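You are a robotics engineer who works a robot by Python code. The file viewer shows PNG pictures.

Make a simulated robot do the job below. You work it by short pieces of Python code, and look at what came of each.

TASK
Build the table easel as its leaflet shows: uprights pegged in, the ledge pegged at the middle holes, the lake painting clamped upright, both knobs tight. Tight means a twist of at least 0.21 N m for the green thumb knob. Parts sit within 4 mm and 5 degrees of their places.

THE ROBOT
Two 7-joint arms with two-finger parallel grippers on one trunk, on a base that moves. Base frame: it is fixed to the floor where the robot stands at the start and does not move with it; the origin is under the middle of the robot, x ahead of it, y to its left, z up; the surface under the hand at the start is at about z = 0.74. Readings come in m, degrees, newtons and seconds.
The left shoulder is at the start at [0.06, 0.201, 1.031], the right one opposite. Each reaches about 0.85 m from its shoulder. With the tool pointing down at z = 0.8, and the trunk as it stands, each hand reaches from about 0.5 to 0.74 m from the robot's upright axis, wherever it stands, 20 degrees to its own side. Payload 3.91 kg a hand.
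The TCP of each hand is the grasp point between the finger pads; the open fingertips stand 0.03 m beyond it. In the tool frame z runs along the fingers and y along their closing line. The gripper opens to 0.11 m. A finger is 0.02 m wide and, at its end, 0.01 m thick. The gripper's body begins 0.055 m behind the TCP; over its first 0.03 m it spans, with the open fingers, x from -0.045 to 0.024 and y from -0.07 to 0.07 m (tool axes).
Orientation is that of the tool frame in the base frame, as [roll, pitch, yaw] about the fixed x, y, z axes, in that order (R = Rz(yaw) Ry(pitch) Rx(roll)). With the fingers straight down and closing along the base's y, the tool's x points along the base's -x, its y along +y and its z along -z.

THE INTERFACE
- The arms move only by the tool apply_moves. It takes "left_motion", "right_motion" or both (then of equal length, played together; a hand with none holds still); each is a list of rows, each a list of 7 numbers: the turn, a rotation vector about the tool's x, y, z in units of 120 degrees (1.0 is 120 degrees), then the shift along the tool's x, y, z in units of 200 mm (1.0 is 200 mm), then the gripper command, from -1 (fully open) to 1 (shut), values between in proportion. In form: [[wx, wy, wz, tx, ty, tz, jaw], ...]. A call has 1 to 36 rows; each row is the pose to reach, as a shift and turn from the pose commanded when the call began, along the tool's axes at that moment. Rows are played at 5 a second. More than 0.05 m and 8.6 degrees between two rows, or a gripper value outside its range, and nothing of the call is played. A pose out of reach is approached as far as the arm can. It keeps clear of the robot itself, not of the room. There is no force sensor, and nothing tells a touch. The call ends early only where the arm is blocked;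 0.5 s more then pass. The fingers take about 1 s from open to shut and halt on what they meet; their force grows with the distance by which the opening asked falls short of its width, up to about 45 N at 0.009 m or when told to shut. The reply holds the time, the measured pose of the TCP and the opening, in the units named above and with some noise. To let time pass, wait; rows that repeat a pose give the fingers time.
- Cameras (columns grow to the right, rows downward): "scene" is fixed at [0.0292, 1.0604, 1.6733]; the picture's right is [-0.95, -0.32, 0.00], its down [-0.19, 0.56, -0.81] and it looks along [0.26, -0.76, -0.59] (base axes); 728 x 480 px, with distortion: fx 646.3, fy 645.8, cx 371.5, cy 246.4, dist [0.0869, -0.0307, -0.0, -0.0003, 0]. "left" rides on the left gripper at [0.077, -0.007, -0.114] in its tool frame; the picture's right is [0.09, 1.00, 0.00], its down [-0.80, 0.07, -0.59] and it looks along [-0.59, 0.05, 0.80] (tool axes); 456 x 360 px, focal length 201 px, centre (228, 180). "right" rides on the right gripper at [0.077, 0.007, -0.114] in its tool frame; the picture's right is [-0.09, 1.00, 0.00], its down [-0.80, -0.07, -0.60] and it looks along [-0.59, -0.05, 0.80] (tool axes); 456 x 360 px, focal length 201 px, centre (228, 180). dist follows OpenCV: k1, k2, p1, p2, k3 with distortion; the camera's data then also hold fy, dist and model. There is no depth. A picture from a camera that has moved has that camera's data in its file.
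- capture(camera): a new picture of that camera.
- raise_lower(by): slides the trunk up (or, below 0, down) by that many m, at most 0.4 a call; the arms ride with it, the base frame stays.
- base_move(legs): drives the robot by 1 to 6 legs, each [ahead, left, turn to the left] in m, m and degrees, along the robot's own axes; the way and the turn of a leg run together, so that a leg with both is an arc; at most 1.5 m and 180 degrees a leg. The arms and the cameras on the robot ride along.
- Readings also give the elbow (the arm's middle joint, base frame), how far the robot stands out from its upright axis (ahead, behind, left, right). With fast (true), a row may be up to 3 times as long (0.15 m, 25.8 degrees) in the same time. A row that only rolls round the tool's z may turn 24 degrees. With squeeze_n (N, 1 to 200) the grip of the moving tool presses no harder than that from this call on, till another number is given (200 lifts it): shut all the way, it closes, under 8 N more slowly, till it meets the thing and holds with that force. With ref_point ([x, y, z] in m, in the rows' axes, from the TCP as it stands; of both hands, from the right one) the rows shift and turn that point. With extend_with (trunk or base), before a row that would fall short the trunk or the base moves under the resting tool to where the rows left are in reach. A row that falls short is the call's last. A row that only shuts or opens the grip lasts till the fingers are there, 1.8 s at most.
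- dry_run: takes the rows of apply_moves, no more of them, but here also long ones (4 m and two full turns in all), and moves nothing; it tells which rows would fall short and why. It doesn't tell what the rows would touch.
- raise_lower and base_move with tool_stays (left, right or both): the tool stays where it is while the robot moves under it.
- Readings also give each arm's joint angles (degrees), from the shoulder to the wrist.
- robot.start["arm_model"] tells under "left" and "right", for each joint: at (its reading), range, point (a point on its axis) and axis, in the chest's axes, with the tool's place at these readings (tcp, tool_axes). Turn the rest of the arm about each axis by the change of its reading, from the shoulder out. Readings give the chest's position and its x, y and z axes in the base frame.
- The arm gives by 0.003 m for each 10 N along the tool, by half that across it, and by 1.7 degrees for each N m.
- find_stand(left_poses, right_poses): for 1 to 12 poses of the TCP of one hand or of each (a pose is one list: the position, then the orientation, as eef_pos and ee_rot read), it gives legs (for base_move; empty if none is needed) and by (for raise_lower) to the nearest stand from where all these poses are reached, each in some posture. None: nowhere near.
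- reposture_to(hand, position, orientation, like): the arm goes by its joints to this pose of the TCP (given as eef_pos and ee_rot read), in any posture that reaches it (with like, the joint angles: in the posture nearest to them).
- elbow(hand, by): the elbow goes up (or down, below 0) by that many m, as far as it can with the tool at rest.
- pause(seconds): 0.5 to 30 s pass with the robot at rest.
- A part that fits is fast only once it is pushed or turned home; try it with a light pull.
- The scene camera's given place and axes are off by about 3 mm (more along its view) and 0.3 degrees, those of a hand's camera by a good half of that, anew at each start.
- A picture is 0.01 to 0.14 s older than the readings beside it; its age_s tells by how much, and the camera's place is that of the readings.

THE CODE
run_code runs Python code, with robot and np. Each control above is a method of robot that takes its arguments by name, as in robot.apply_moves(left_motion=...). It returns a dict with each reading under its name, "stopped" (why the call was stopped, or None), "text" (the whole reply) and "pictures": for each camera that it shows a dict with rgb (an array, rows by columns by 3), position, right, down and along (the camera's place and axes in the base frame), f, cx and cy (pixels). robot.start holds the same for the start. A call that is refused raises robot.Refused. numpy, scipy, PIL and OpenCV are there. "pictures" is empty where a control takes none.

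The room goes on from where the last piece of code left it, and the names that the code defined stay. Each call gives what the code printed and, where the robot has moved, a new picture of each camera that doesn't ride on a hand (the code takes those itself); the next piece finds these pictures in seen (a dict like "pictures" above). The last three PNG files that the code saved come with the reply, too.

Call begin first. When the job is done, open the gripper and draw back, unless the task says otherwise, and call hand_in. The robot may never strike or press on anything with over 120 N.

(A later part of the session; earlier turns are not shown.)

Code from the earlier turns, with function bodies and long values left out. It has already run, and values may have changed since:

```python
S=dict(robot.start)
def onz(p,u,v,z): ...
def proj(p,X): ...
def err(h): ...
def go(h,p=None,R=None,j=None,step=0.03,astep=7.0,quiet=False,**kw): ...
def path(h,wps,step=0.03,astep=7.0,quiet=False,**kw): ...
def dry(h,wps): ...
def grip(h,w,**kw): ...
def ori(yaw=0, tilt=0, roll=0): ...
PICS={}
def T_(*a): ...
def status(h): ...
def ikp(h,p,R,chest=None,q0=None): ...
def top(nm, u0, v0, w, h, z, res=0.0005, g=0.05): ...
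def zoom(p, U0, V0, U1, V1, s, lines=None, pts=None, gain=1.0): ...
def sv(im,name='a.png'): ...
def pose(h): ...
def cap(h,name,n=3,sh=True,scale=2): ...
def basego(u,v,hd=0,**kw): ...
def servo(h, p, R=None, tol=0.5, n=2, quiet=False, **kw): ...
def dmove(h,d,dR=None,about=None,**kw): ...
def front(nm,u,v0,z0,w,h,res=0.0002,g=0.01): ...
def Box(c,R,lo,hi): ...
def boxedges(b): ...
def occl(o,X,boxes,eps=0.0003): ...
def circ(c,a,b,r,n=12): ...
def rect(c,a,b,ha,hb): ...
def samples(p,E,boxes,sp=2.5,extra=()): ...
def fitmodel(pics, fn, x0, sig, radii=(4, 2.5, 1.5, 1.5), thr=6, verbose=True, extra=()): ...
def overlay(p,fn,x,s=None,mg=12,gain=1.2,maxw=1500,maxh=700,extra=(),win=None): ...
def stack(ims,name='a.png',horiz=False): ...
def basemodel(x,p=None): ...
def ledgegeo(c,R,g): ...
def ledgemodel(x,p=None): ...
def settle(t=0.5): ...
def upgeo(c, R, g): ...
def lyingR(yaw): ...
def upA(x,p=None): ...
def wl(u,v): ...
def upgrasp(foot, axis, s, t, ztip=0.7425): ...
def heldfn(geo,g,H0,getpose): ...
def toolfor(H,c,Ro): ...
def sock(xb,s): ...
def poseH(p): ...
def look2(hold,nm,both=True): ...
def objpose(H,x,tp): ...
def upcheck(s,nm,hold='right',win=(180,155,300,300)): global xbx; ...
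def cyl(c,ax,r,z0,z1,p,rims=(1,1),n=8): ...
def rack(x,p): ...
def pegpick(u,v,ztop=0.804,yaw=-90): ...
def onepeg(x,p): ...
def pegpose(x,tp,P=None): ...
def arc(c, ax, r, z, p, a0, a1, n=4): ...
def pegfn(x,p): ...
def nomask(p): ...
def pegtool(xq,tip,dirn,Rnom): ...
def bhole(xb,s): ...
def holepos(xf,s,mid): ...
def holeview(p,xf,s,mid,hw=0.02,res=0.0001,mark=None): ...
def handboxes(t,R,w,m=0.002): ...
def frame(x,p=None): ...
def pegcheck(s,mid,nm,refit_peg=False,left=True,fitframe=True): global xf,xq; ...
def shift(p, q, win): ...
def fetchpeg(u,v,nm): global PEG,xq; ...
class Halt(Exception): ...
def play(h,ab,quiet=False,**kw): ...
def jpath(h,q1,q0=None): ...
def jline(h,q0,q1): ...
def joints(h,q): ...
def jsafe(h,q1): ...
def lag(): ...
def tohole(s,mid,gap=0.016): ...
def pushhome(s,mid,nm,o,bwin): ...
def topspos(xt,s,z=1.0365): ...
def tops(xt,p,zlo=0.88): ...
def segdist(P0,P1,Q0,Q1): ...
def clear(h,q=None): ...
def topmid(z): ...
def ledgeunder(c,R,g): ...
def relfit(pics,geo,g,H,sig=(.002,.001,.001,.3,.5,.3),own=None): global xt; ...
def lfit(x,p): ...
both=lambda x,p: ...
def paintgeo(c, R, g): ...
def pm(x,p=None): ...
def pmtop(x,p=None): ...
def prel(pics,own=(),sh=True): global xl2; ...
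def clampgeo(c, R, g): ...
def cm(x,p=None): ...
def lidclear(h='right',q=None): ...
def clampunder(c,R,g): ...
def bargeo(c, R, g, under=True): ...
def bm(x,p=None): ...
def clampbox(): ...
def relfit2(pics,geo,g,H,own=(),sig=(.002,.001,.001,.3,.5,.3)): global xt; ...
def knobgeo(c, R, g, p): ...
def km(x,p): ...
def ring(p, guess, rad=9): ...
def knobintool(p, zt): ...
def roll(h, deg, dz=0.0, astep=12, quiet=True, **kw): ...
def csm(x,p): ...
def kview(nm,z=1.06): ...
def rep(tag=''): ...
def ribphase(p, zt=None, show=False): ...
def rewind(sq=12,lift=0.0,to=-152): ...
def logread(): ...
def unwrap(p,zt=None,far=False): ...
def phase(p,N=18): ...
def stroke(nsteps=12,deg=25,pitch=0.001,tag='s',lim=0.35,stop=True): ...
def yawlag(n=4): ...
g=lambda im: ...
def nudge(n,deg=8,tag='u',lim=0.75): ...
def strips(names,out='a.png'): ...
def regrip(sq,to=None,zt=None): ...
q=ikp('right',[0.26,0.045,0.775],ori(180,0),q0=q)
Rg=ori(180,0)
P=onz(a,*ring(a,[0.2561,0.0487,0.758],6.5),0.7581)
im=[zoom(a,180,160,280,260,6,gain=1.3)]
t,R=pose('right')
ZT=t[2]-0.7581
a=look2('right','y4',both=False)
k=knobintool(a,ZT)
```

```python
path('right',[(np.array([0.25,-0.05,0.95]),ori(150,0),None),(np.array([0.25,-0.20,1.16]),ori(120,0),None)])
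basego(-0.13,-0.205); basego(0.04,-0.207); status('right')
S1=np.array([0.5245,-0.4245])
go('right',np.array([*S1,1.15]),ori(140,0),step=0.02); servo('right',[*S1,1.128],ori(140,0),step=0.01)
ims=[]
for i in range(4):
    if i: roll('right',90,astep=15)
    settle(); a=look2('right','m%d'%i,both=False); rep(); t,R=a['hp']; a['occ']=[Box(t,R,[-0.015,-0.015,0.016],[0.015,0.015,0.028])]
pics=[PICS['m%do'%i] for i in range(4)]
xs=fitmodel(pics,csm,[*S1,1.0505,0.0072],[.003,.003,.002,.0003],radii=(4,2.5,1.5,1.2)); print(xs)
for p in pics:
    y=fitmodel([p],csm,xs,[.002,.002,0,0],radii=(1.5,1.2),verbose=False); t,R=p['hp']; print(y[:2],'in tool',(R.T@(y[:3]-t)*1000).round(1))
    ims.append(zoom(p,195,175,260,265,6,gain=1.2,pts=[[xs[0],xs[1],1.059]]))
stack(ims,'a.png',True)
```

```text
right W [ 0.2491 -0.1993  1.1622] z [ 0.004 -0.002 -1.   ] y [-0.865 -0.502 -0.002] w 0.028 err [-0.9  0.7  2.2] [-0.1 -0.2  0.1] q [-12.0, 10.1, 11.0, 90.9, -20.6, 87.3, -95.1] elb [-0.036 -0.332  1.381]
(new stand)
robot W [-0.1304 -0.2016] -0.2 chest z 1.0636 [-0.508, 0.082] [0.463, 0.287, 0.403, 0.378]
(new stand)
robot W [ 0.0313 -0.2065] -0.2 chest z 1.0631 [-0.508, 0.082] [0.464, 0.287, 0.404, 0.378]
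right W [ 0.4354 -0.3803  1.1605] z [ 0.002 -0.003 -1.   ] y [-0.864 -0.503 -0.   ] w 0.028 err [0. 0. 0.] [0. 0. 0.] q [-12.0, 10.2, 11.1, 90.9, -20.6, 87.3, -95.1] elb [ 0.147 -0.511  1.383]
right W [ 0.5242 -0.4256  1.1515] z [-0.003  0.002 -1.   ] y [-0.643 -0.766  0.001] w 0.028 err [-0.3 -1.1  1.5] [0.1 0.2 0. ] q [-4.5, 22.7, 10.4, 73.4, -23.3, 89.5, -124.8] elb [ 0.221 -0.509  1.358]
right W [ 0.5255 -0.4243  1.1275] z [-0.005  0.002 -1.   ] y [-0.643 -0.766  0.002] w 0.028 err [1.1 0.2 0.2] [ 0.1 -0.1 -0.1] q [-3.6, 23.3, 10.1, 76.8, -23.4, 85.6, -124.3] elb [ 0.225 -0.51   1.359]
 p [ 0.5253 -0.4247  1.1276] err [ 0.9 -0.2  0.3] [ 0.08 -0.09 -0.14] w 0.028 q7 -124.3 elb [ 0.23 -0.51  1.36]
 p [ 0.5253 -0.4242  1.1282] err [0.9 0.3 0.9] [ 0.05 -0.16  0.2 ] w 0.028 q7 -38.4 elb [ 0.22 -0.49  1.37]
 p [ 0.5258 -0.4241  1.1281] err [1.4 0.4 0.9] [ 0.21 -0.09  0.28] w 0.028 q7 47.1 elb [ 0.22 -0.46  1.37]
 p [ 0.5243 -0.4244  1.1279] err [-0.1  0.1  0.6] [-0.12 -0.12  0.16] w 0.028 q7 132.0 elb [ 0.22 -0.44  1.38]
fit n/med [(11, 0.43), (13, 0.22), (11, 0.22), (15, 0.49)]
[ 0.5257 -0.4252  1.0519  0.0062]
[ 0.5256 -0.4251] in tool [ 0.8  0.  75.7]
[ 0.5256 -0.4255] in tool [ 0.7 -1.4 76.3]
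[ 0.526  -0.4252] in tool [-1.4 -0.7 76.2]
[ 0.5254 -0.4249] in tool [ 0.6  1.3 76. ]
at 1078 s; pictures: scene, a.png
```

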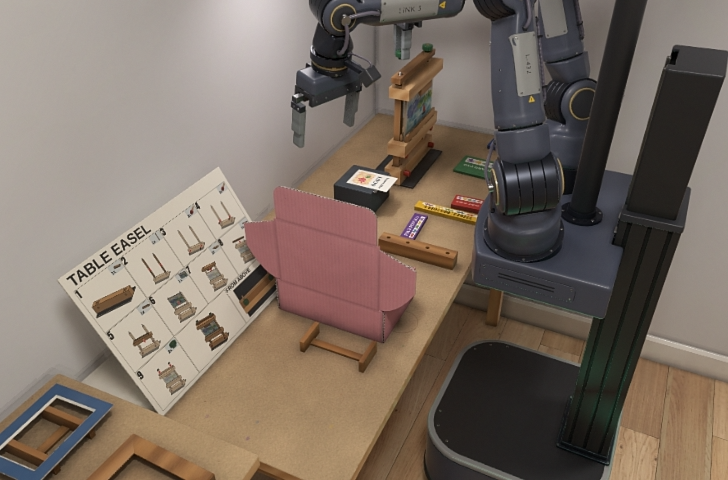

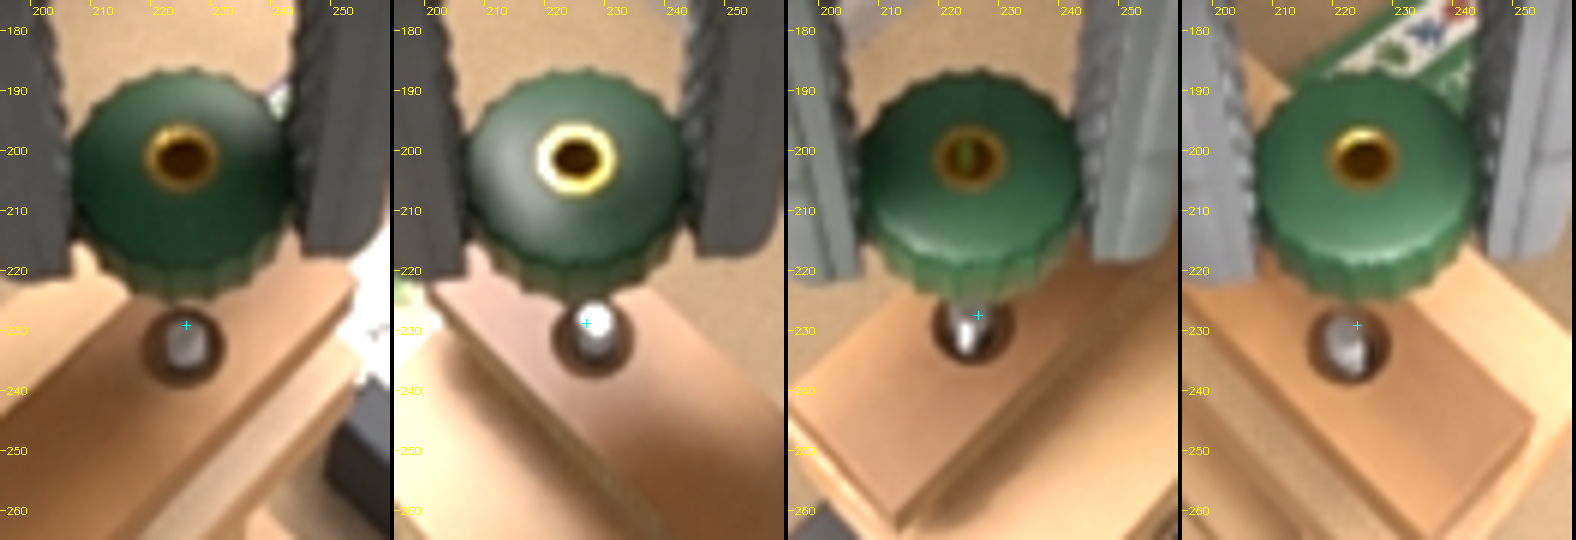

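```python
tip=T_('m0o',225.9*2,230.6*2,'m1o',228.4*2,228.2*2,'m2o',225.0*2,226.5*2,'m3o',222.2*2,230.3*2); print(tip)
cs=T_('m0o',225.5*2,232.8*2,'m1o',228.0*2,231.2*2,'m2o',225.8*2,229.0*2,'m3o',222.8*2,232.2*2); print(cs)
q=ikp('left',[0.42,-0.31,1.075],ori(-55,66),q0=[-87.0, 43.1, -47.3, 123.1, 151.3, 31.9, -143.9])
```

```text
(array([ 0.5273, -0.4256,  1.0587]), [0.001, 0.0002, 0.0009, 0.0005])
(array([ 0.5267, -0.4257,  1.0527]), [0.0009, 0.0003, 0.0007, 0.0004])
left err 0.0 q [ -80.   32.  -50.  129.  135.   34. -144.] elbow [ 0.126 -0.071  1.393] wrist [ 0.313 -0.157  1.158]
at 1078 s; pictures: none, as the robot has not moved
```

```python
STUD=np.array([0.5272,-0.4256])
path('left',[(np.array([0.46,-0.12,1.12]),ori(-55,35),None),(np.array([0.48,-0.25,1.07]),ori(-78,60),None),(np.array([0.50,-0.31,1.065]),ori(-82,66),None)])
roll('right',-300,astep=20); Rs=ori(170,0)
servo('right',[*STUD,1.099],Rs,step=0.008,n=3,tol=0.4)
def kview(nm,z=1.06):
    a,b=look2('right',nm); q=np.array([456,360])-proj(b,[[*STUD,z]])[0]; U,V=q.astype(int)
    return zoom(b,U-26,V-28,U+27,V+22,8,gain=1.5),zoom(a,197,180,255,243,6,gain=1.3)
settle(); ims=list(kview('m4')); rep(); stack(ims,'a.png',True)
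```

```text
left W [ 0.4998 -0.3113  1.0697] z [ 0.127 -0.904 -0.408] y [0.99  0.138 0.003] w 0.1101 err [-0.2 -1.3  4.7] [ 0.1 -0.2 -0.1] q [-57.9, 48.2, -53.8, 103.0, 97.3, 70.3, -124.8] elb [ 0.225 -0.131  1.348]
right W [ 0.5266 -0.4261  1.0996] z [-0.003 -0.004 -1.   ] y [-0.175 -0.985  0.005] w 0.028 err [0.8 0.2 1.9] [ 0.  -0.1 -0. ] q [1.8, 24.4, 15.9, 80.7, -26.6, 81.7, -151.9] elb [ 0.231 -0.52   1.349]
 p [ 0.5263 -0.4264  1.0995] err [ 0.5 -0.2  1.8] [-0.    0.01  0.03] w 0.028 q7 -151.9 elb [ 0.23 -0.52  1.35]
at 1089 s; pictures: scene, a.png
```

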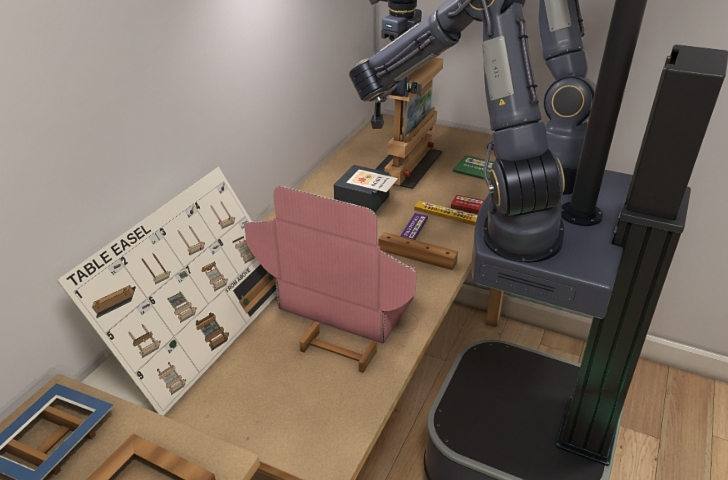

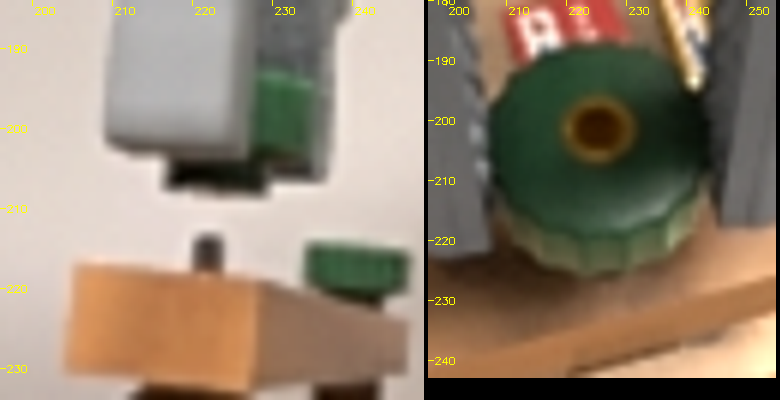

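```python
dmove('right',[0.0007,0.0006,-0.004],step=0.002)
for i in range(8):
    dmove('right',[0,0,-0.0015],step=0.002)
    if pose('right')[0][2]<1.092 and err('right')[0][2]>3.0: print('resist'); break
    if err('right')[0][2]>3.6: print('resist early'); break
settle(); ims=list(kview('m5')); rep(); stack(ims,'a.png',True)
```

```text
right W [ 0.5279 -0.4259  1.0949] z [-0.004 -0.004 -1.   ] y [-0.175 -0.985  0.005] w 0.028 err [ 1.4 -0.2  1.2] [0. 0. 0.] q [1.9, 24.8, 15.8, 81.0, -26.7, 81.1, -151.8] elb [ 0.233 -0.518  1.349]
right W [ 0.5273 -0.4261  1.0934] z [-0.004 -0.004 -1.   ] y [-0.175 -0.985  0.005] w 0.028 err [ 0.8 -0.5  1.2] [0. 0. 0.] q [2.0, 24.8, 15.8, 81.2, -26.7, 80.9, -151.8] elb [ 0.233 -0.518  1.349]
right W [ 0.5277 -0.4252  1.0912] z [-0.005 -0.004 -1.   ] y [-0.174 -0.985  0.005] w 0.028 err [1.2 0.4 0.5] [0.  0.1 0.1] q [2.0, 25.0, 15.8, 81.4, -26.8, 80.6, -151.7] elb [ 0.235 -0.518  1.352]
right W [ 0.528  -0.4259  1.0911] z [-0.004 -0.004 -1.   ] y [-0.175 -0.984  0.005] w 0.028 err [ 1.5 -0.3  1.9] [ 0.  0. -0.] q [2.0, 25.0, 15.7, 81.4, -26.8, 80.5, -151.7] elb [ 0.235 -0.518  1.352]
right W [ 0.528  -0.4259  1.0887] z [-0.004 -0.002 -1.   ] y [-0.176 -0.984  0.002] w 0.0281 err [ 1.5 -0.3  1. ] [ 0.2 -0.  -0. ] q [2.2, 25.0, 15.7, 81.8, -26.7, 80.0, -151.7] elb [ 0.234 -0.521  1.349]
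right W [ 0.5287 -0.4252  1.0888] z [-0.005 -0.003 -1.   ] y [-0.175 -0.985  0.003] w 0.028 err [2.2 0.4 2.6] [0.1 0.  0. ] q [2.1, 25.2, 15.7, 81.6, -26.8, 80.1, -151.7] elb [ 0.236 -0.52   1.349]
right W [ 0.5281 -0.4254  1.088 ] z [-0.003 -0.002 -1.   ] y [-0.175 -0.985  0.003] w 0.028 err [1.6 0.2 3.3] [ 0.1 -0.1  0. ] q [2.2, 25.1, 15.7, 81.8, -26.8, 79.9, -151.7] elb [ 0.234 -0.52   1.349]
resist
 p [ 0.5279 -0.4253  1.0882] err [1.4 0.3 3.5] [ 0.14 -0.06  0.02] w 0.028 q7 -151.7 elb [ 0.23 -0.52  1.35]
at 1093 s; pictures: scene, a.png
```

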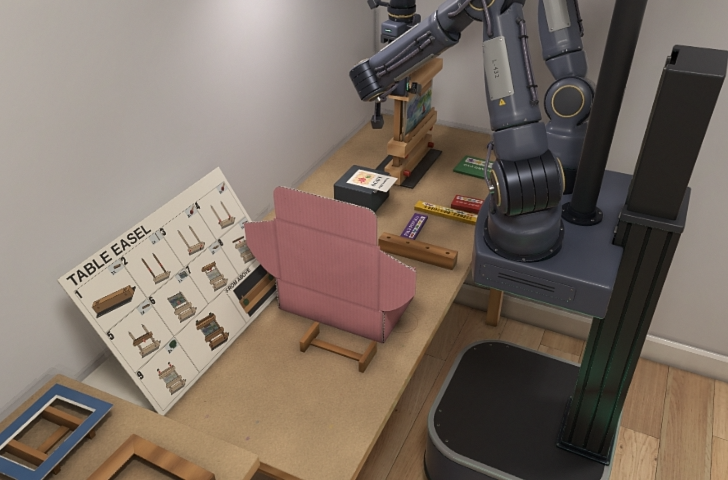

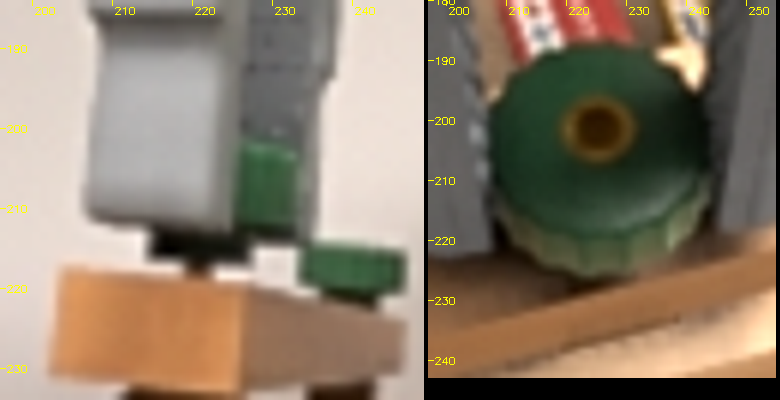

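```python
dmove('right',[-0.0006,0,0.0008],step=0.002,squeeze_n=12)
def fast_stroke(n=3,deg=100,dz=-0.00027):
    for i in range(n):
        roll('right',deg,dz=dz,astep=9); a=look2('right','f%d'%i,both=False); e,an=err('right')
        print(i,'z %.4f'%a['hp'][0][2],'err',e.round(1),an.round(2),'w',S['right_grip_width'],'q7',S['right_joint angles'][6],'ph',[float(x) for x in phase(a)])
        if an[2]>0.45: print('lag'); return False
    return True
def pegview(nm):
    return zoom(cap('scene',nm,sh=False),378,135,445,190,6,gain=1.2)
fast_stroke(dz=-0.0001); ims=[kview('m6')[0]]
dmove('right',[0,0,0.0012],step=0.002)
rewind(); fast_stroke(); ims.append(kview('m7')[0]); ims.append(pegview('sc31')); stack(ims,'a.png',True)
```

```text
right W [ 0.5273 -0.4258  1.0883] z [-0.001 -0.001 -1.   ] y [-0.174 -0.985  0.001] w 0.0281 err [ 1.4 -0.1  2.8] [ 0.2 -0.2  0. ] q [2.3, 24.8, 15.8, 82.1, -26.7, 79.7, -151.7] elb [ 0.232 -0.521  1.352]
0 z 1.0882 err [-0.1  0.7  2.8] [ 0.08 -0.05  0.07] w 0.0281 q7 -56.5 ph [-6.1, 4.4, -9.7, 12.4]
1 z 1.0874 err [0.4 1.  2.1] [ 0.3  -0.23 -0.29] w 0.0281 q7 37.5 ph [-7.9, 3.1, -7.5, 10.6]
2 z 1.0873 err [0.1 1.5 2.1] [ 0.06 -0.01  0.07] w 0.0281 q7 129.8 ph [-6.1, 5.1, -7.4, 7.4]
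right W [ 0.5259 -0.425   1.0875] z [-0.004 -0.002 -1.   ] y [ 0.766 -0.643 -0.002] w 0.0281 err [0.  0.6 1.1] [ 0.1 -0.   0.1] q [-36.2, 28.7, -40.5, 82.4, -2.1, 74.9, 129.7] elb [ 0.225 -0.419  1.376]
free: p [ 0.5258 -0.4246  1.0877] err [-0.1  1.1  1.3] [ 0.12 -0.15  0.28] knob in tool [-0.2 -0.5 16. ] q7 -150.1
gripped p [ 0.5256 -0.4249  1.0885] err [-0.3  0.7  2.1] [-0.07 -0.25 -0.06] w 0.0281 q7 -149.8 elb [ 0.23 -0.52  1.36]
0 z 1.0877 err [0.4 0.7 1.5] [ 0.21 -0.14 -0.14] w 0.028 q7 -54.8 ph [-6.8, 6.3, 9.8, 14.8]
1 z 1.0873 err [-0.2  0.5  1.4] [ 0.26 -0.19 -0.09] w 0.028 q7 39.6 ph [-8.0, 2.3, -7.4, 10.2]
2 z 1.0872 err [0.4 0.1 1.6] [ 0.24  0.07 -0.12] w 0.0281 q7 131.2 ph [-7.3, 3.9, -8.1, 7.1]
at 1118 s; pictures: scene, a.png
```

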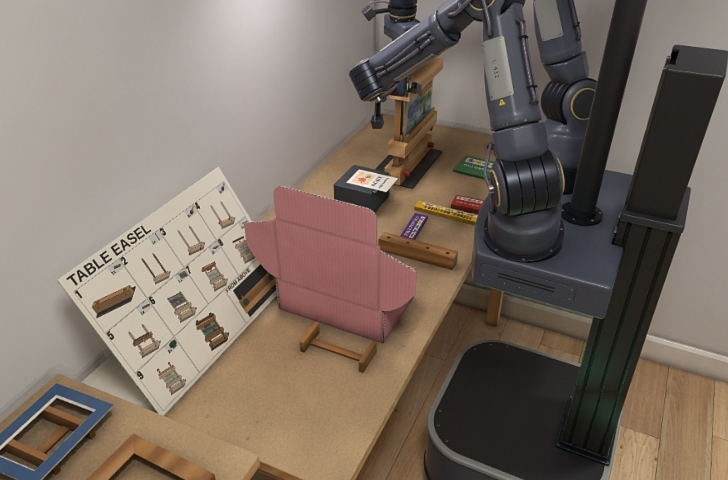

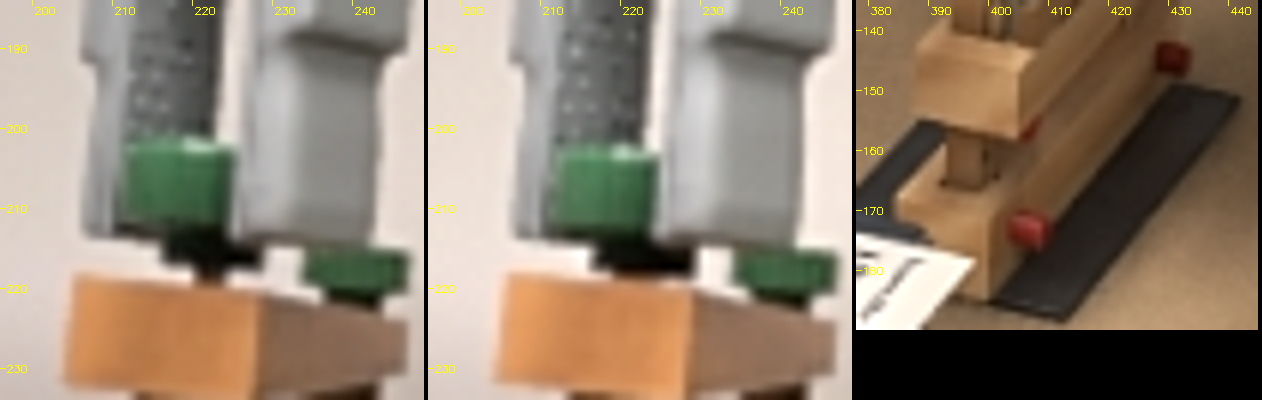

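```python
grip('right',0.042,quiet=True); dmove('right',[0.0006,-0.0003,-0.0004],quiet=True)
rewind(); ok=fast_stroke(); ims=[kview('m8')[0],pegview('sc32')]
if ok:
    rewind(); ok=fast_stroke(); ims+=[kview('m9')[0],pegview('sc33')]
stack(ims,'a.png',True)
```

```text
free: p [ 0.5276 -0.4261  1.0871] err [ 1.1 -0.2  1.9] [ 0.03 -0.13  0.18] knob in tool [-3.2 -1.5 16. ] q7 -149.6
gripped p [ 0.5279 -0.4254  1.0872] err [1.4 0.5 2. ] [ 0.09 -0.06  0.01] w 0.0282 q7 -149.4 elb [ 0.24 -0.52  1.35]
0 z 1.0862 err [-1.  -0.3  1.2] [0.05 0.09 0.04] w 0.0282 q7 -54.4 ph [-5.3, 3.3, -7.8, 3.8]
1 z 1.0862 err [-0.3  0.5  1.5] [ 0.2  -0.25 -0.12] w 0.0282 q7 39.7 ph [-7.9, 3.0, -5.6, 11.1]
2 z 1.0858 err [-0.2  0.7  1.4] [ 0.22 -0.09 -0.12] w 0.0282 q7 132.1 ph [-6.7, 4.4, -7.0, 7.6]
free: p [ 0.5262 -0.4264  1.0862] err [-0.3 -0.5  1.8] [ 0.11 -0.16  0.18] knob in tool [-1.8  0.8 16. ] q7 -150.6
gripped p [ 0.5264 -0.4257  1.0863] err [-0.1  0.2  1.9] [0.03 0.   0.18] w 0.0282 q7 -150.5 elb [ 0.23 -0.52  1.35]
0 z 1.0867 err [-0.5 -1.   2.5] [ 0.21 -0.06 -0.  ] w 0.0282 q7 -55.5 ph [-3.7, 4.4, -6.9, 8.6]
1 z 1.0861 err [-0.1  1.5  2.2] [ 0.26 -0.21  0.01] w 0.0282 q7 39.2 ph [-6.0, 2.0, -4.8, 10.4]
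2 z 1.0851 err [0.  0.3 1.5] [ 0.37 -0.14 -0.25] w 0.0282 q7 130.7 ph [-4.5, 4.6, -6.0, 7.2]
at 1148 s; pictures: scene, a.png
```

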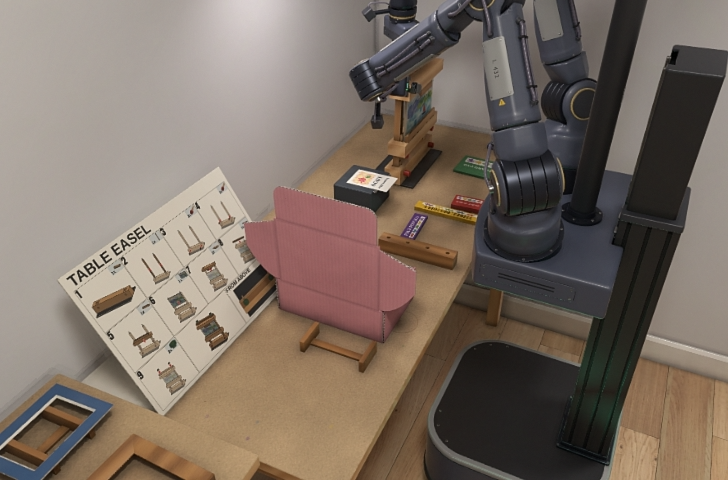

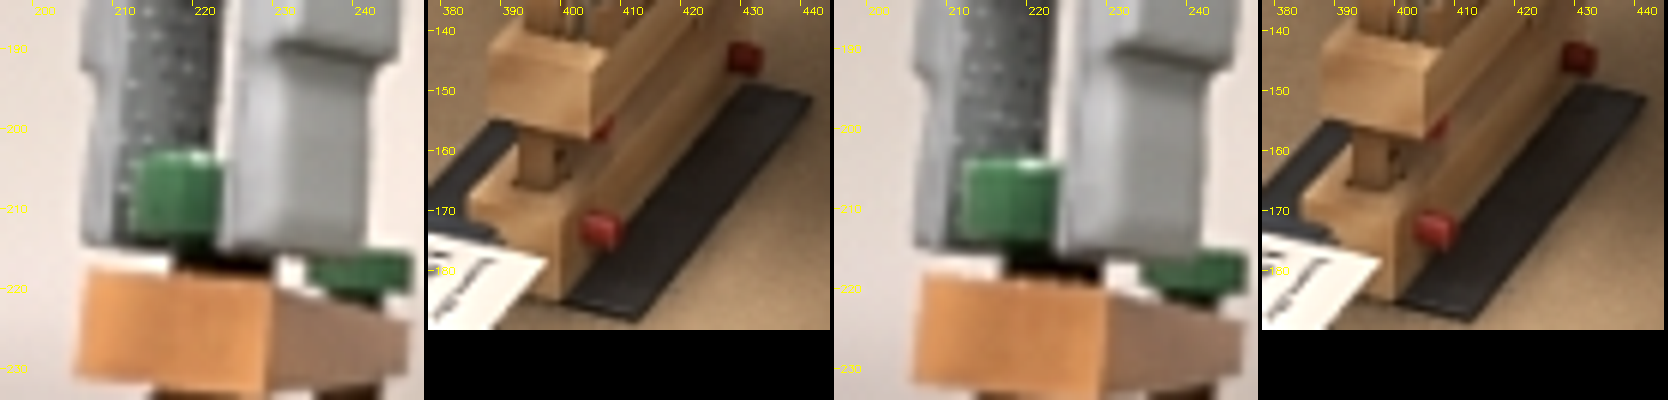

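```python
def regrip(sq,to=None,gain=0.7):
    grip('right',0.042,quiet=True)
    if to is not None: roll('right',(to-S['right_joint angles'][6])/0.945,astep=20)
    a=look2('right','rw',both=False); t,R=a['hp']; zt=t[2]-(1.0508+0.0181)
    k=knobintool(a,zt); print('zt %.4f'%zt,'knob in tool',(k*1000).round(1),'at',t+R@k,'ph',phase(a),'err',err('right')[1].round(2))
    d=R@np.array([k[0],k[1]-0.0003,0])*gain; d[2]=0.0166-zt
    dmove('right',d,quiet=True)
    grip('right',0.033,quiet=True); grip('right',0.0,squeeze_n=sq,quiet=True); a=look2('right','rw2',both=False); rep('gripped'); print('ph',phase(a),(knobintool(a,0.0166)*1000).round(1))
regrip(18,to=-150)
ims=stroke(lim=0.3); stack([kview('m10')[0],pegview('sc34')],'a.png',True)
```

```text
zt 0.0156 knob in tool [-2.2  0.1 15.6] at [ 0.5251 -0.4251  1.0689] ph [-3.6, np.float64(6.6), -9.5, np.float64(8.9)] err [0.02 0.02 0.08]
gripped p [ 0.5253 -0.4255  1.0853] err [ 0.3 -0.1  0.7] [ 0.05 -0.38 -0.11] w 0.0282 q7 -146.8 elb [ 0.23 -0.52  1.35]
ph [7.2, np.float64(4.0), -7.7, np.float64(6.2)] [-0.3 -0.2 16.6]
0 z 1.0852 err [0.1 0.4 0.7] [ 0.35 -0.33  0.2 ] w 0.0282 q7 -123.5 ph [-1.3, 1.2, -6.7, 8.7]
1 z 1.0846 err [ 0.2 -0.   0.2] [ 0.31 -0.08 -0.03] w 0.0282 q7 -99.5 ph [-7.9, 2.4, -9.2, 9.3]
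2 z 1.0848 err [0.4 0.6 0.5] [ 0.25 -0.1   0.35] w 0.0282 q7 -76.0 ph [9.0, 3.0, -6.0, 14.2]
lag
at 1159 s; pictures: scene, a.png
```

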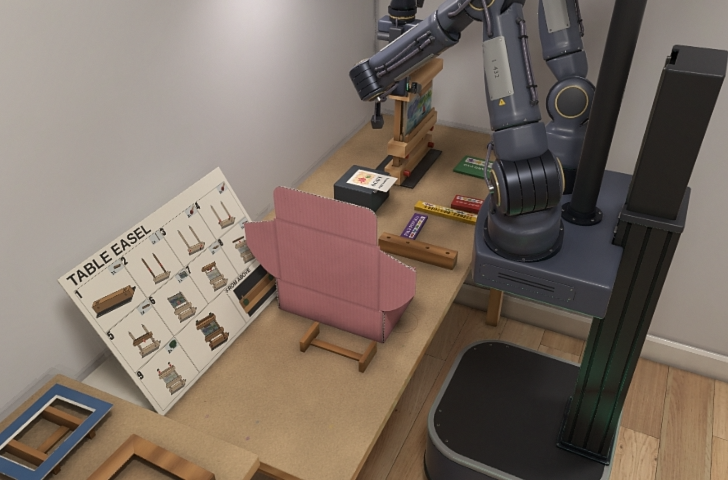

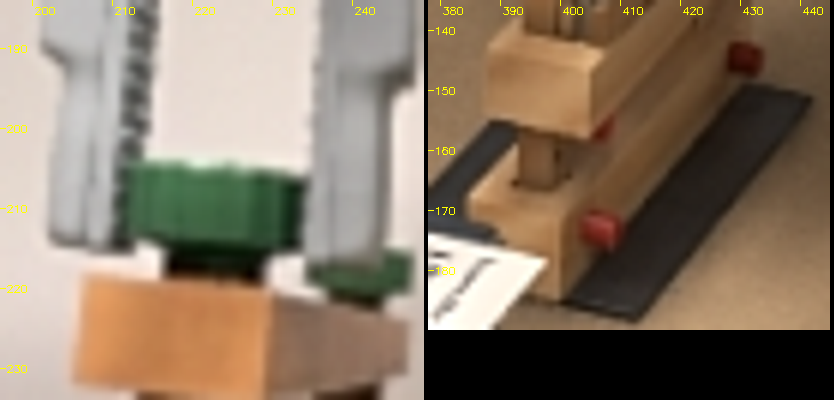

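```python
ims=stroke(9,deg=24,lim=0.62); stack([kview('m11')[0],pegview('sc35')],'a.png',True)
```

```text
0 z 1.0849 err [-0.   0.8  0.6] [ 0.29 -0.1   0.27] w 0.0282 q7 -53.2 ph [-7.1, 5.8, -9.4, 16.5]
1 z 1.0848 err [0.3 0.7 0.6] [ 0.29  0.06 -0.06] w 0.0282 q7 -30.1 ph [-5.0, 3.3, 9.7, 16.6]
2 z 1.0848 err [0.2 1.  0.6] [ 0.48 -0.27  0.25] w 0.0282 q7 -7.7 ph [-5.6, 4.4, -8.9, 11.0]
3 z 1.0851 err [0.4 0.7 1. ] [ 0.36 -0.13  0.35] w 0.0282 q7 14.9 ph [-5.1, 2.3, -9.3, 9.5]
4 z 1.0848 err [0.4 1.  0.8] [ 0.33 -0.17  0.51] w 0.0283 q7 36.6 ph [-8.8, 3.5, -9.0, 9.3]
5 z 1.0844 err [-0.4  1.7  0.5] [ 0.44 -0.25  0.8 ] w 0.0285 q7 58.9 ph [6.8, 4.0, 7.3, 7.4]
lag
at 1166 s; pictures: scene, a.png
```

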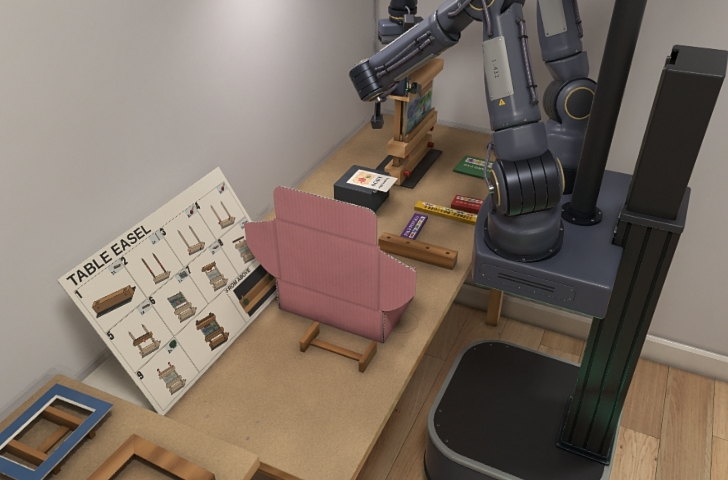

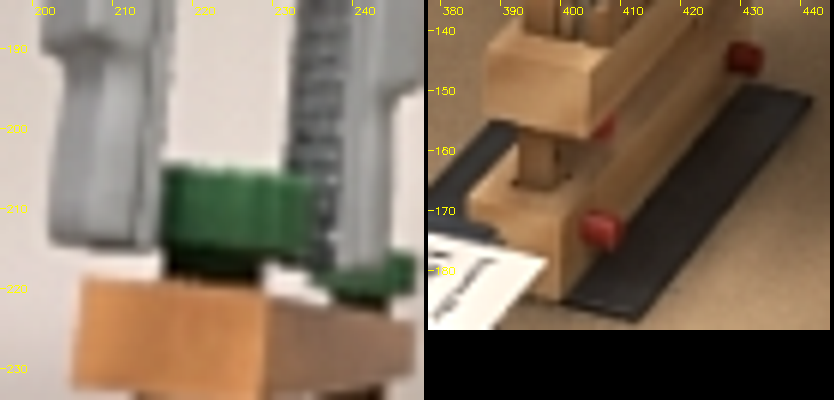

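```python
names=nudge(3,deg=6,lim=1.0); strips(['s3o','s4o','s5o']+names)
```

```text
0 err [-0.1  1.3  0.5] [ 0.28 -0.31  0.22] first 0.23 w 0.0286 q7 65.1 ph [2.3, 3.9, 2.2, 8.2]
1 err [0.1 1.3 0.7] [ 0.16 -0.22  0.21] first 0.20 w 0.0285 q7 70.7 ph [-3.1, 5.0, -3.2, 8.5]
2 err [-0.   1.3  0.8] [ 0.08 -0.33  0.24] first 0.24 w 0.028 q7 76.3 ph [9.5, 6.4, -8.6, 8.3]
at 1169 s; pictures: scene, a.png
```

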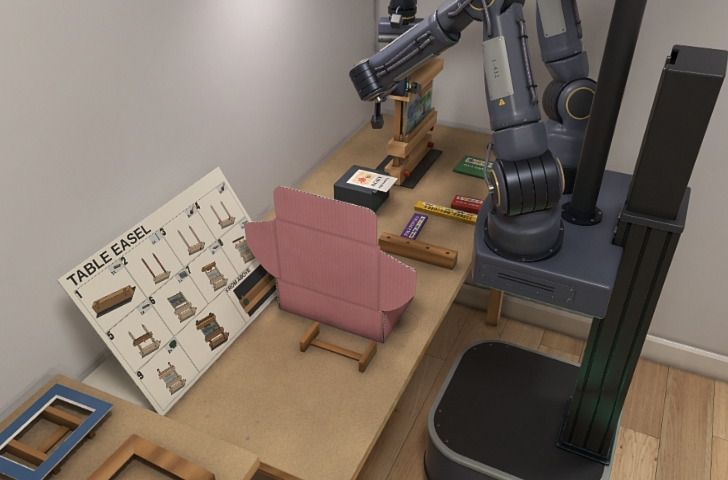

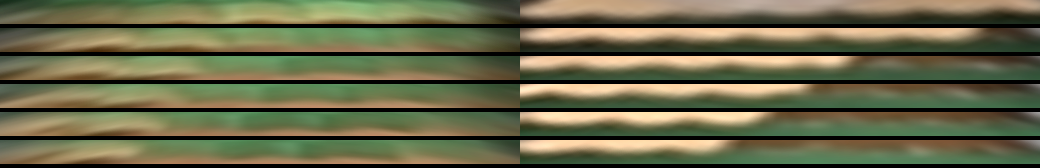

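```python
grip('right',0.0,squeeze_n=26,quiet=True); a=look2('right','rw2',both=False); print(phase(a),err('right'))
names=nudge(7,deg=3.5,lim=1.05); strips(['rw2o']+names)
```

```text
[9.5, np.float64(4.8), -9.1, np.float64(7.9)] (array([-0.3253,  1.1701,  0.6951]), array([ 0.215 , -0.3558,  0.0299]))
0 err [-0.3  1.   0.7] [ 0.45 -0.23  0.24] first 0.25 w 0.0279 q7 79.3 ph [5.4, 4.4, 8.4, 7.9]
1 err [0.5 0.8 0.8] [ 0.14 -0.25  0.51] first 0.53 w 0.028 q7 82.4 ph [7.2, 3.8, 7.1, 7.6]
2 err [0.6 1.  1. ] [ 0.26 -0.27  0.81] first 0.81 w 0.028 q7 85.3 ph [7.0, 6.2, 6.3, 8.7]
3 err [0.1 1.1 1.1] [ 0.38 -0.45  0.76] first 0.77 w 0.028 q7 88.6 ph [6.1, 5.6, 5.8, 7.1]
4 err [0.3 0.9 0.9] [ 0.06 -0.34  0.74] first 0.75 w 0.028 q7 92.0 ph [4.4, 6.4, 5.0, 7.1]
5 err [0.1 0.8 1. ] [ 0.16 -0.36  0.7 ] first 0.71 w 0.028 q7 95.2 ph [3.9, 6.5, 4.8, 8.1]
6 err [0.7 1.1 0.7] [ 0.29 -0.38  0.85] first 0.84 w 0.028 q7 98.3 ph [4.1, 6.7, 4.8, 8.4]
at 1173 s; pictures: scene, a.png
```

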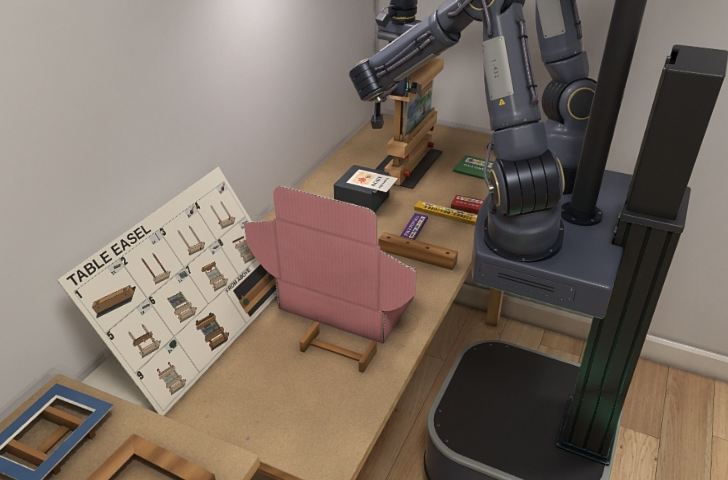

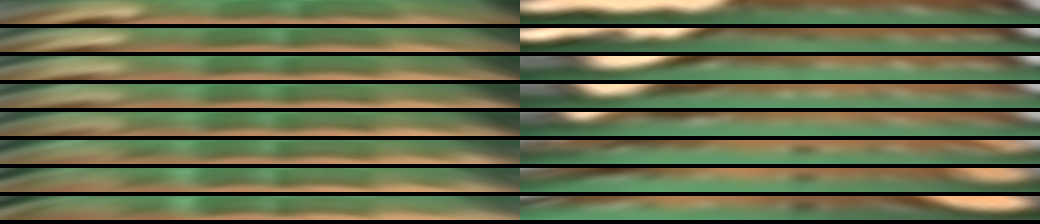

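```python
grip('right',0.045); dmove('right',[0,0,0.025],step=0.008); dmove('right',[0,-0.03,0.06],step=0.02); settle()
cap('right','v3'); cap('left','v4'); sc=cap('scene','sc36',sh=False)
stack([zoom('sc35',370,130,450,200,7,gain=1.2),zoom(sc,370,130,450,200,7,gain=1.2)],'a.png',True)
```

```text
right W [ 0.5252 -0.4247  1.0848] z [-0.002  0.    -1.   ] y [ 0.994 -0.107 -0.002] w 0.0448 err [0.2 0.6 0.8] [ 0.3 -0.1 -0.1] q [-31.1, 26.9, -32.4, 83.0, -6.3, 74.5, 99.0] elb [ 0.22  -0.438  1.376]
right W [ 0.525  -0.4254  1.109 ] z [-0.  0. -1.] y [ 0.994 -0.107 -0.   ] w 0.0448 err [-0.1 -0.  -0. ] [ 0.3 -0.2 -0.1] q [-31.9, 25.9, -32.4, 79.9, -6.7, 78.6, 99.2] elb [ 0.217 -0.44   1.375]
right W [ 0.5239 -0.4555  1.1711] z [ 0.002  0.002 -1.   ] y [ 0.994 -0.107  0.001] w 0.0448 err [-1.1 -0.1  2.1] [ 0.4 -0.3 -0.1] q [-30.4, 23.7, -33.0, 69.9, -7.4, 89.6, 95.5] elb [ 0.208 -0.453  1.376]
at 1177 s; pictures: scene, v3.png, v4.png, a.png
```

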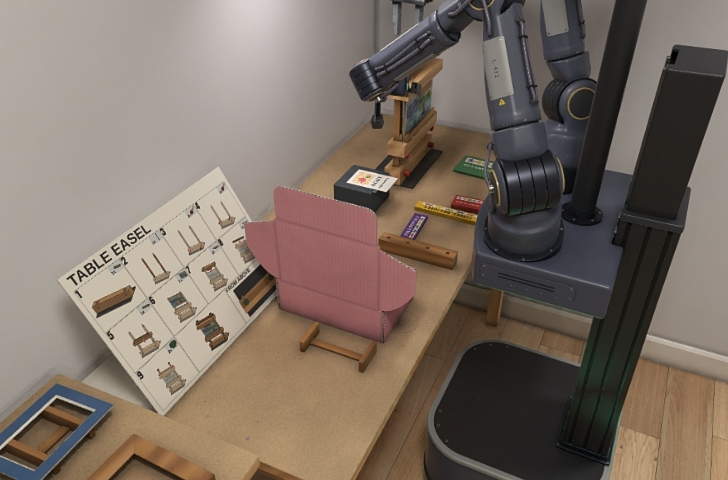

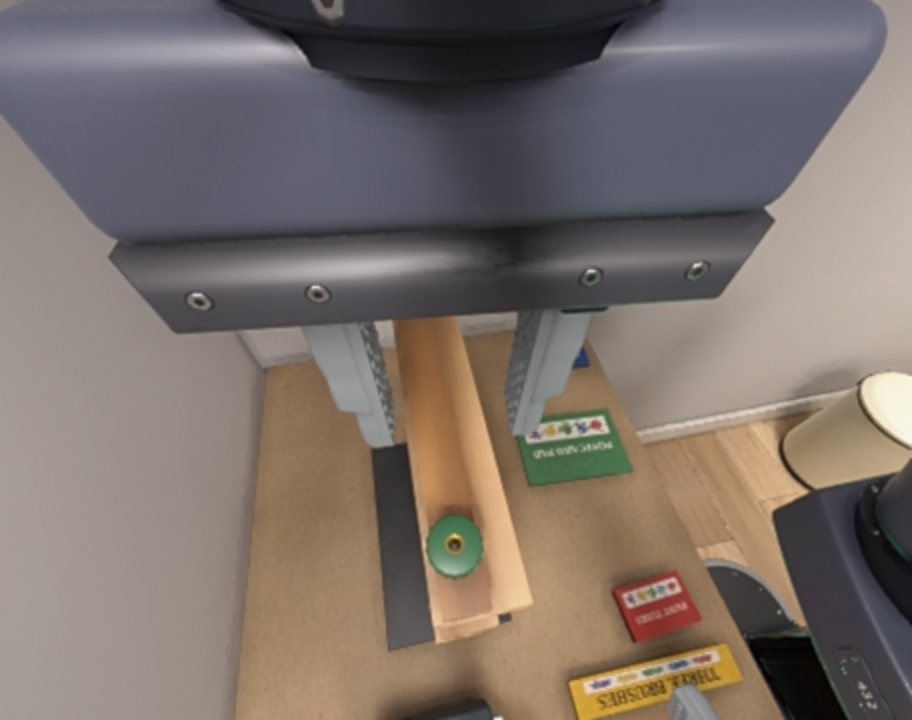

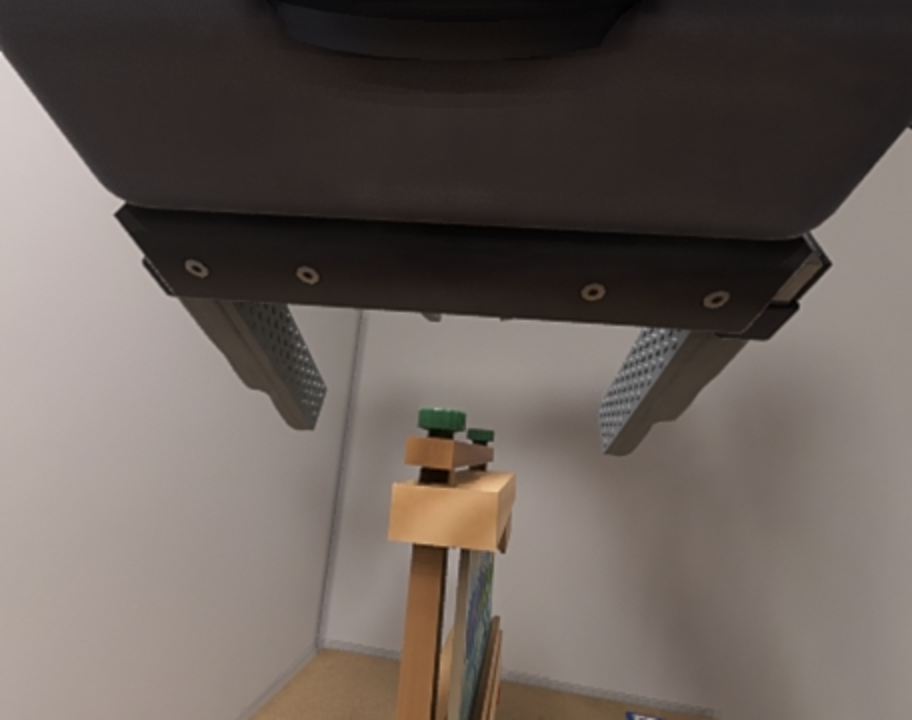

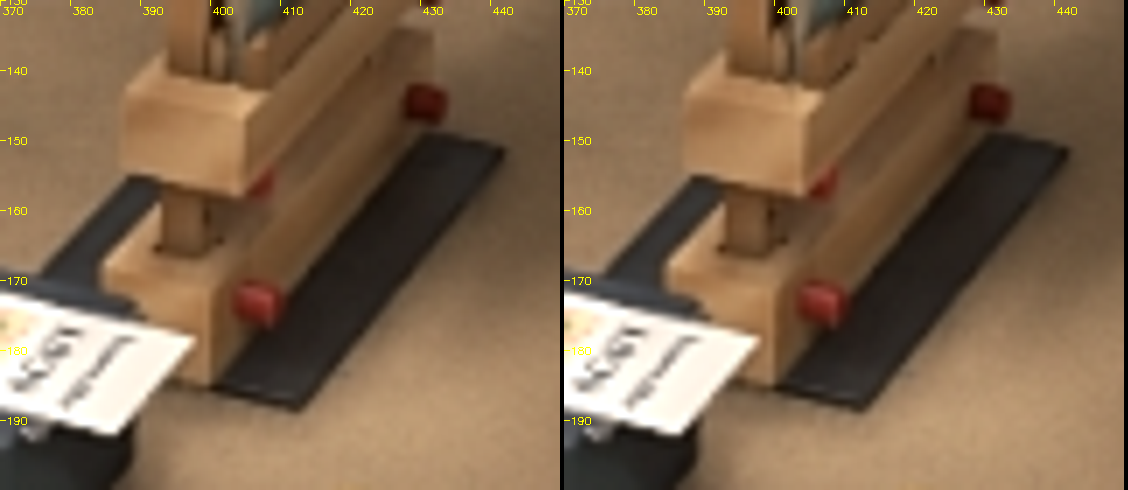

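```python
go('right',np.array([0.526,-0.615,1.14]),ori(20,0),step=0.02); servo('right',[0.526,-0.615,1.115],ori(20,0),step=0.01,n=1); settle()
a=look2('right','z0',both=False); P=onz(a,*ring(a,[0.526,-0.615,1.0689],7.5),1.0689); print(P)
servo('right',[P[0],P[1],1.0858],ori(20,0),step=0.006); STUD=P[:2]
regrip(26)
names=nudge(8,deg=3.5,lim=0.85); strips(['rw2o']+names)
```

```text
right W [ 0.5238 -0.614   1.1411] z [ 0.003 -0.002 -1.   ] y [-0.345  0.938 -0.003] w 0.0448 err [-2.2  1.   1.1] [-0.1 -0.2  0.2] q [1.7, 22.8, -16.3, 63.8, -13.1, 88.1, -37.3] elb [ 0.224 -0.517  1.355]
right W [ 0.5265 -0.6157  1.1139] z [-0.003  0.006 -1.   ] y [-0.335  0.942  0.007] w 0.0448 err [-1.8  0.3  0. ] [ 0.2 -0.  -0.2] q [3.0, 23.9, -16.4, 66.7, -12.3, 84.3, -37.0] elb [ 0.228 -0.524  1.353]
[ 0.5267 -0.6135  1.0689]
right W [ 0.5272 -0.6132  1.085 ] z [ 0.002 -0.001 -1.   ] y [-0.343  0.939 -0.002] w 0.0448 err [0.1 1.  1.1] [ 0.1 -0.1 -0. ] q [3.5, 24.4, -16.4, 71.2, -12.6, 78.9, -36.8] elb [ 0.23  -0.523  1.351]
zt 0.0156 knob in tool [ 0.2 -0.1 15.6] at [ 0.5271 -0.6133  1.0689] ph [-1.0, np.float64(4.9), -1.8, np.float64(8.3)] err [0.12 0.02 0.03]
gripped p [ 0.5273 -0.6134  1.0852] err [0.3 1.1 0.4] [ 0.08 -0.22 -0.05] w 0.0283 q7 -36.8 elb [ 0.23 -0.52  1.35]
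ph [0.2, np.float64(4.3), -2.2, np.float64(7.7)] [ 0.3  0.5 16.6]
0 err [ 0.2  1.  -0.1] [ 0.09 -0.11  0.89] first 0.91 w 0.0281 q7 -34.4 ph [-0.4, 5.1, -2.4, 8.1]
at 1189 s; pictures: scene, a.png
```

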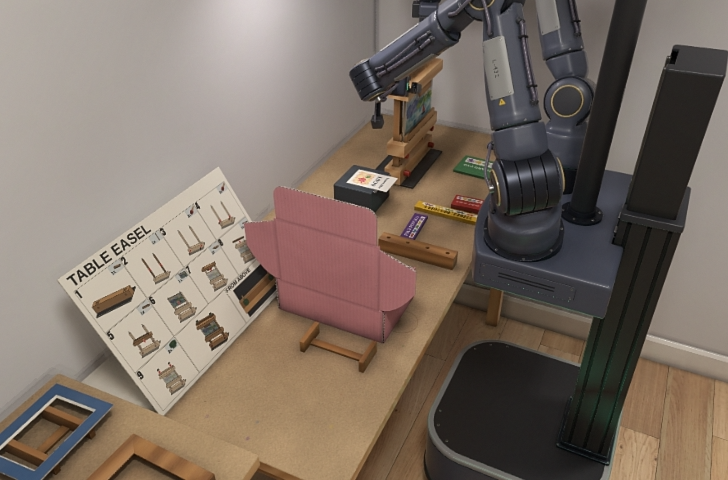

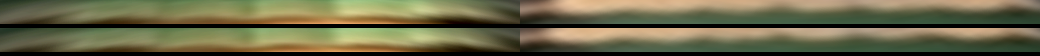

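```python
grip('right',0.045); dmove('right',[0,0,0.025],step=0.008); dmove('right',[-0.01,0.02,0.05],step=0.02)
go('right',np.array([0.44,-0.50,1.15]),ori(0,0))
path('left',[(np.array([0.48,-0.25,1.07]),ori(-80,58),None),(np.array([0.47,-0.20,1.06]),ori(-80,50),None)])
basego(-0.10,-0.20); status('right'); status('left')
q=None
for p,R in(([0.34,-0.46,1.05],ori(0,25)),([0.40,-0.43,0.92],ori(0,50)),([0.44,-0.423,0.833],ori(0,65)),([0.44,-0.613,0.833],ori(0,65))): q=ikp('right',p,R,q0=q)
dry('right',[(np.array([0.34,-0.46,1.05]),ori(0,25),None),(np.array([0.40,-0.43,0.92]),ori(0,50),None),(np.array([0.44,-0.423,0.833]),ori(0,65),None),(np.array([0.44,-0.613,0.833]),ori(0,65),None)])
q=ikp('left',[0.49,-0.30,0.865],ori(-80,55))
```

```text
right W [ 0.5265 -0.6143  1.0851] z [ 0.001 -0.    -1.   ] y [-0.282  0.959 -0.001] w 0.0451 err [-0.5  0.2  0.3] [ 0.1 -0.1 -0.2] q [3.3, 24.4, -17.0, 71.2, -12.3, 78.9, -33.5] elb [ 0.233 -0.523  1.352]
right W [ 0.5258 -0.615   1.1106] z [ 0.002  0.    -1.   ] y [-0.282  0.959 -0.   ] w 0.0451 err [-1.3 -0.5  0.8] [ 0.2 -0.1 -0.2] q [2.6, 23.6, -16.8, 67.9, -12.5, 83.1, -33.6] elb [ 0.226 -0.523  1.354]
right W [ 0.5159 -0.5939  1.1603] z [ 0.002 -0.001 -1.   ] y [-0.283  0.959 -0.001] w 0.0451 err [-1.1  0.6  0.5] [ 0.1 -0.1 -0.2] q [-1.6, 20.6, -16.0, 64.7, -14.0, 90.5, -30.7] elb [ 0.211 -0.516  1.364]
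right W [ 0.4393 -0.4988  1.1509] z [ 0.001  0.002 -1.   ] y [-0.001  1.     0.002] w 0.0451 err [-0.7  1.2  0.9] [ 0.1 -0.1  0. ] q [-15.2, 6.1, -13.4, 89.8, -18.6, 85.0, 3.2] elb [ 0.126 -0.516  1.381]
left W [ 0.4679 -0.1999  1.0617] z [ 0.135 -0.752 -0.645] y [ 0.984  0.178 -0.001] w 0.1101 err [-2.1  0.1  1.7] [0.2 0.1 0.3] q [-63.4, 39.2, -69.0, 110.8, 74.9, 69.0, -119.4] elb [ 0.191 -0.099  1.375]
(new stand)
robot W [-0.1036 -0.2017] -0.1 chest z 1.0642 [-0.508, 0.082] [0.506, 0.287, 0.294, 0.37]
right W [ 0.3081 -0.4921  1.1499] z [-0.002  0.002 -1.   ] y [-0.001  1.     0.002] w 0.0451 err [0. 0. 0.] [0. 0. 0.] q [-15.1, 6.3, -13.4, 89.7, -18.6, 85.0, 3.0] elb [-0.003 -0.508  1.381]
left W [ 0.3369 -0.1945  1.0614] z [ 0.132 -0.753 -0.645] y [ 0.985  0.174 -0.002] w 0.1101 err [0. 0. 0.] [0. 0. 0.] q [-63.4, 39.3, -68.9, 110.6, 74.9, 69.1, -119.3] elb [ 0.056 -0.092  1.378]
right err 0.0 q [-15.   4. -15. 116. -29.  37.  15.] elbow [-0.017 -0.51   1.383] wrist [ 0.253 -0.46   1.236]
right err 0.0 q [-21.  35. -32. 128.  -6. -31.  -0.] elbow [ 0.143 -0.431  1.347] wrist [ 0.243 -0.43   1.052]
right err 0.0 q [-10.  62. -26. 119.  -4. -65.   3.] elbow [ 0.254 -0.41   1.231] wrist [ 0.254 -0.423  0.92 ]
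right err 0.0 q [ 11.  57. -38. 106. -37. -63.  20.] elbow [ 0.238 -0.517  1.216] wrist [ 0.254 -0.613  0.92 ]
every row is in reach
left err 0.0 q [ -32.   76.  -38.   73.   94.   60. -126.] elbow [ 0.239 -0.134  1.202] wrist [ 0.461 -0.135  0.983]
at 1196 s; pictures: scene
```

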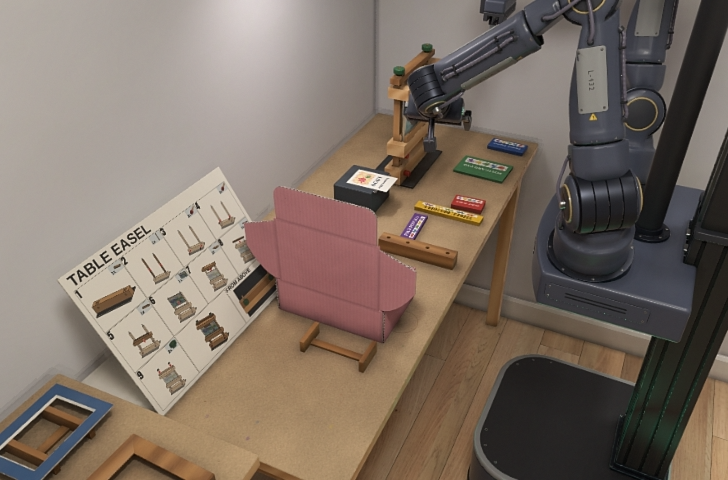

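```python
path('right',[(np.array([0.34,-0.47,1.05]),ori(0,25),None),(np.array([0.38,-0.46,0.92]),ori(0,50),None),(np.array([0.41,-0.46,0.84]),ori(0,65),None)]); grip('right',0.09)
settle(); cap('right','g1')
path('left',[(np.array([0.47,-0.26,0.98]),ori(-80,52),None),(np.array([0.50,-0.29,0.91]),ori(-86,55),None),(np.array([0.505,-0.295,0.868]),ori(-88,55),None)]); settle(); cap('left','g2')
sv(zoom('g2',180,180,290,290,8,gain=1.5),'a.png')
```

```text
right W [ 0.4064 -0.4587  0.8407] z [ 0.908  0.    -0.419] y [0.    1.    0.002] w 0.0451 err [-3.6  1.3  0.7] [ 0.1 -0.2 -0. ] q [-24.7, 73.7, -51.1, 125.7, -8.7, -75.2, 29.7] elb [ 0.257 -0.308  1.198]
right W [ 0.407  -0.4592  0.8415] z [ 0.907 -0.001 -0.421] y [0.002 1.    0.002] w 0.0896 err [-3.   0.8  1.5] [ 0.1 -0.1 -0.1] q [-24.7, 73.4, -51.2, 125.6, -8.9, -74.8, 29.8] elb [ 0.251 -0.311  1.203]
left W [ 0.5013 -0.2956  0.8685] z [ 0.027 -0.82  -0.572] y [ 0.999  0.034 -0.002] w 0.1101 err [-3.7 -0.6  0.5] [-0.1  0.1 -0.1] q [-31.2, 80.2, -45.1, 63.9, 92.7, 71.0, -122.9] elb [ 0.245 -0.145  1.177]
at 1204 s; pictures: scene, g1.png, g2.png, a.png
```

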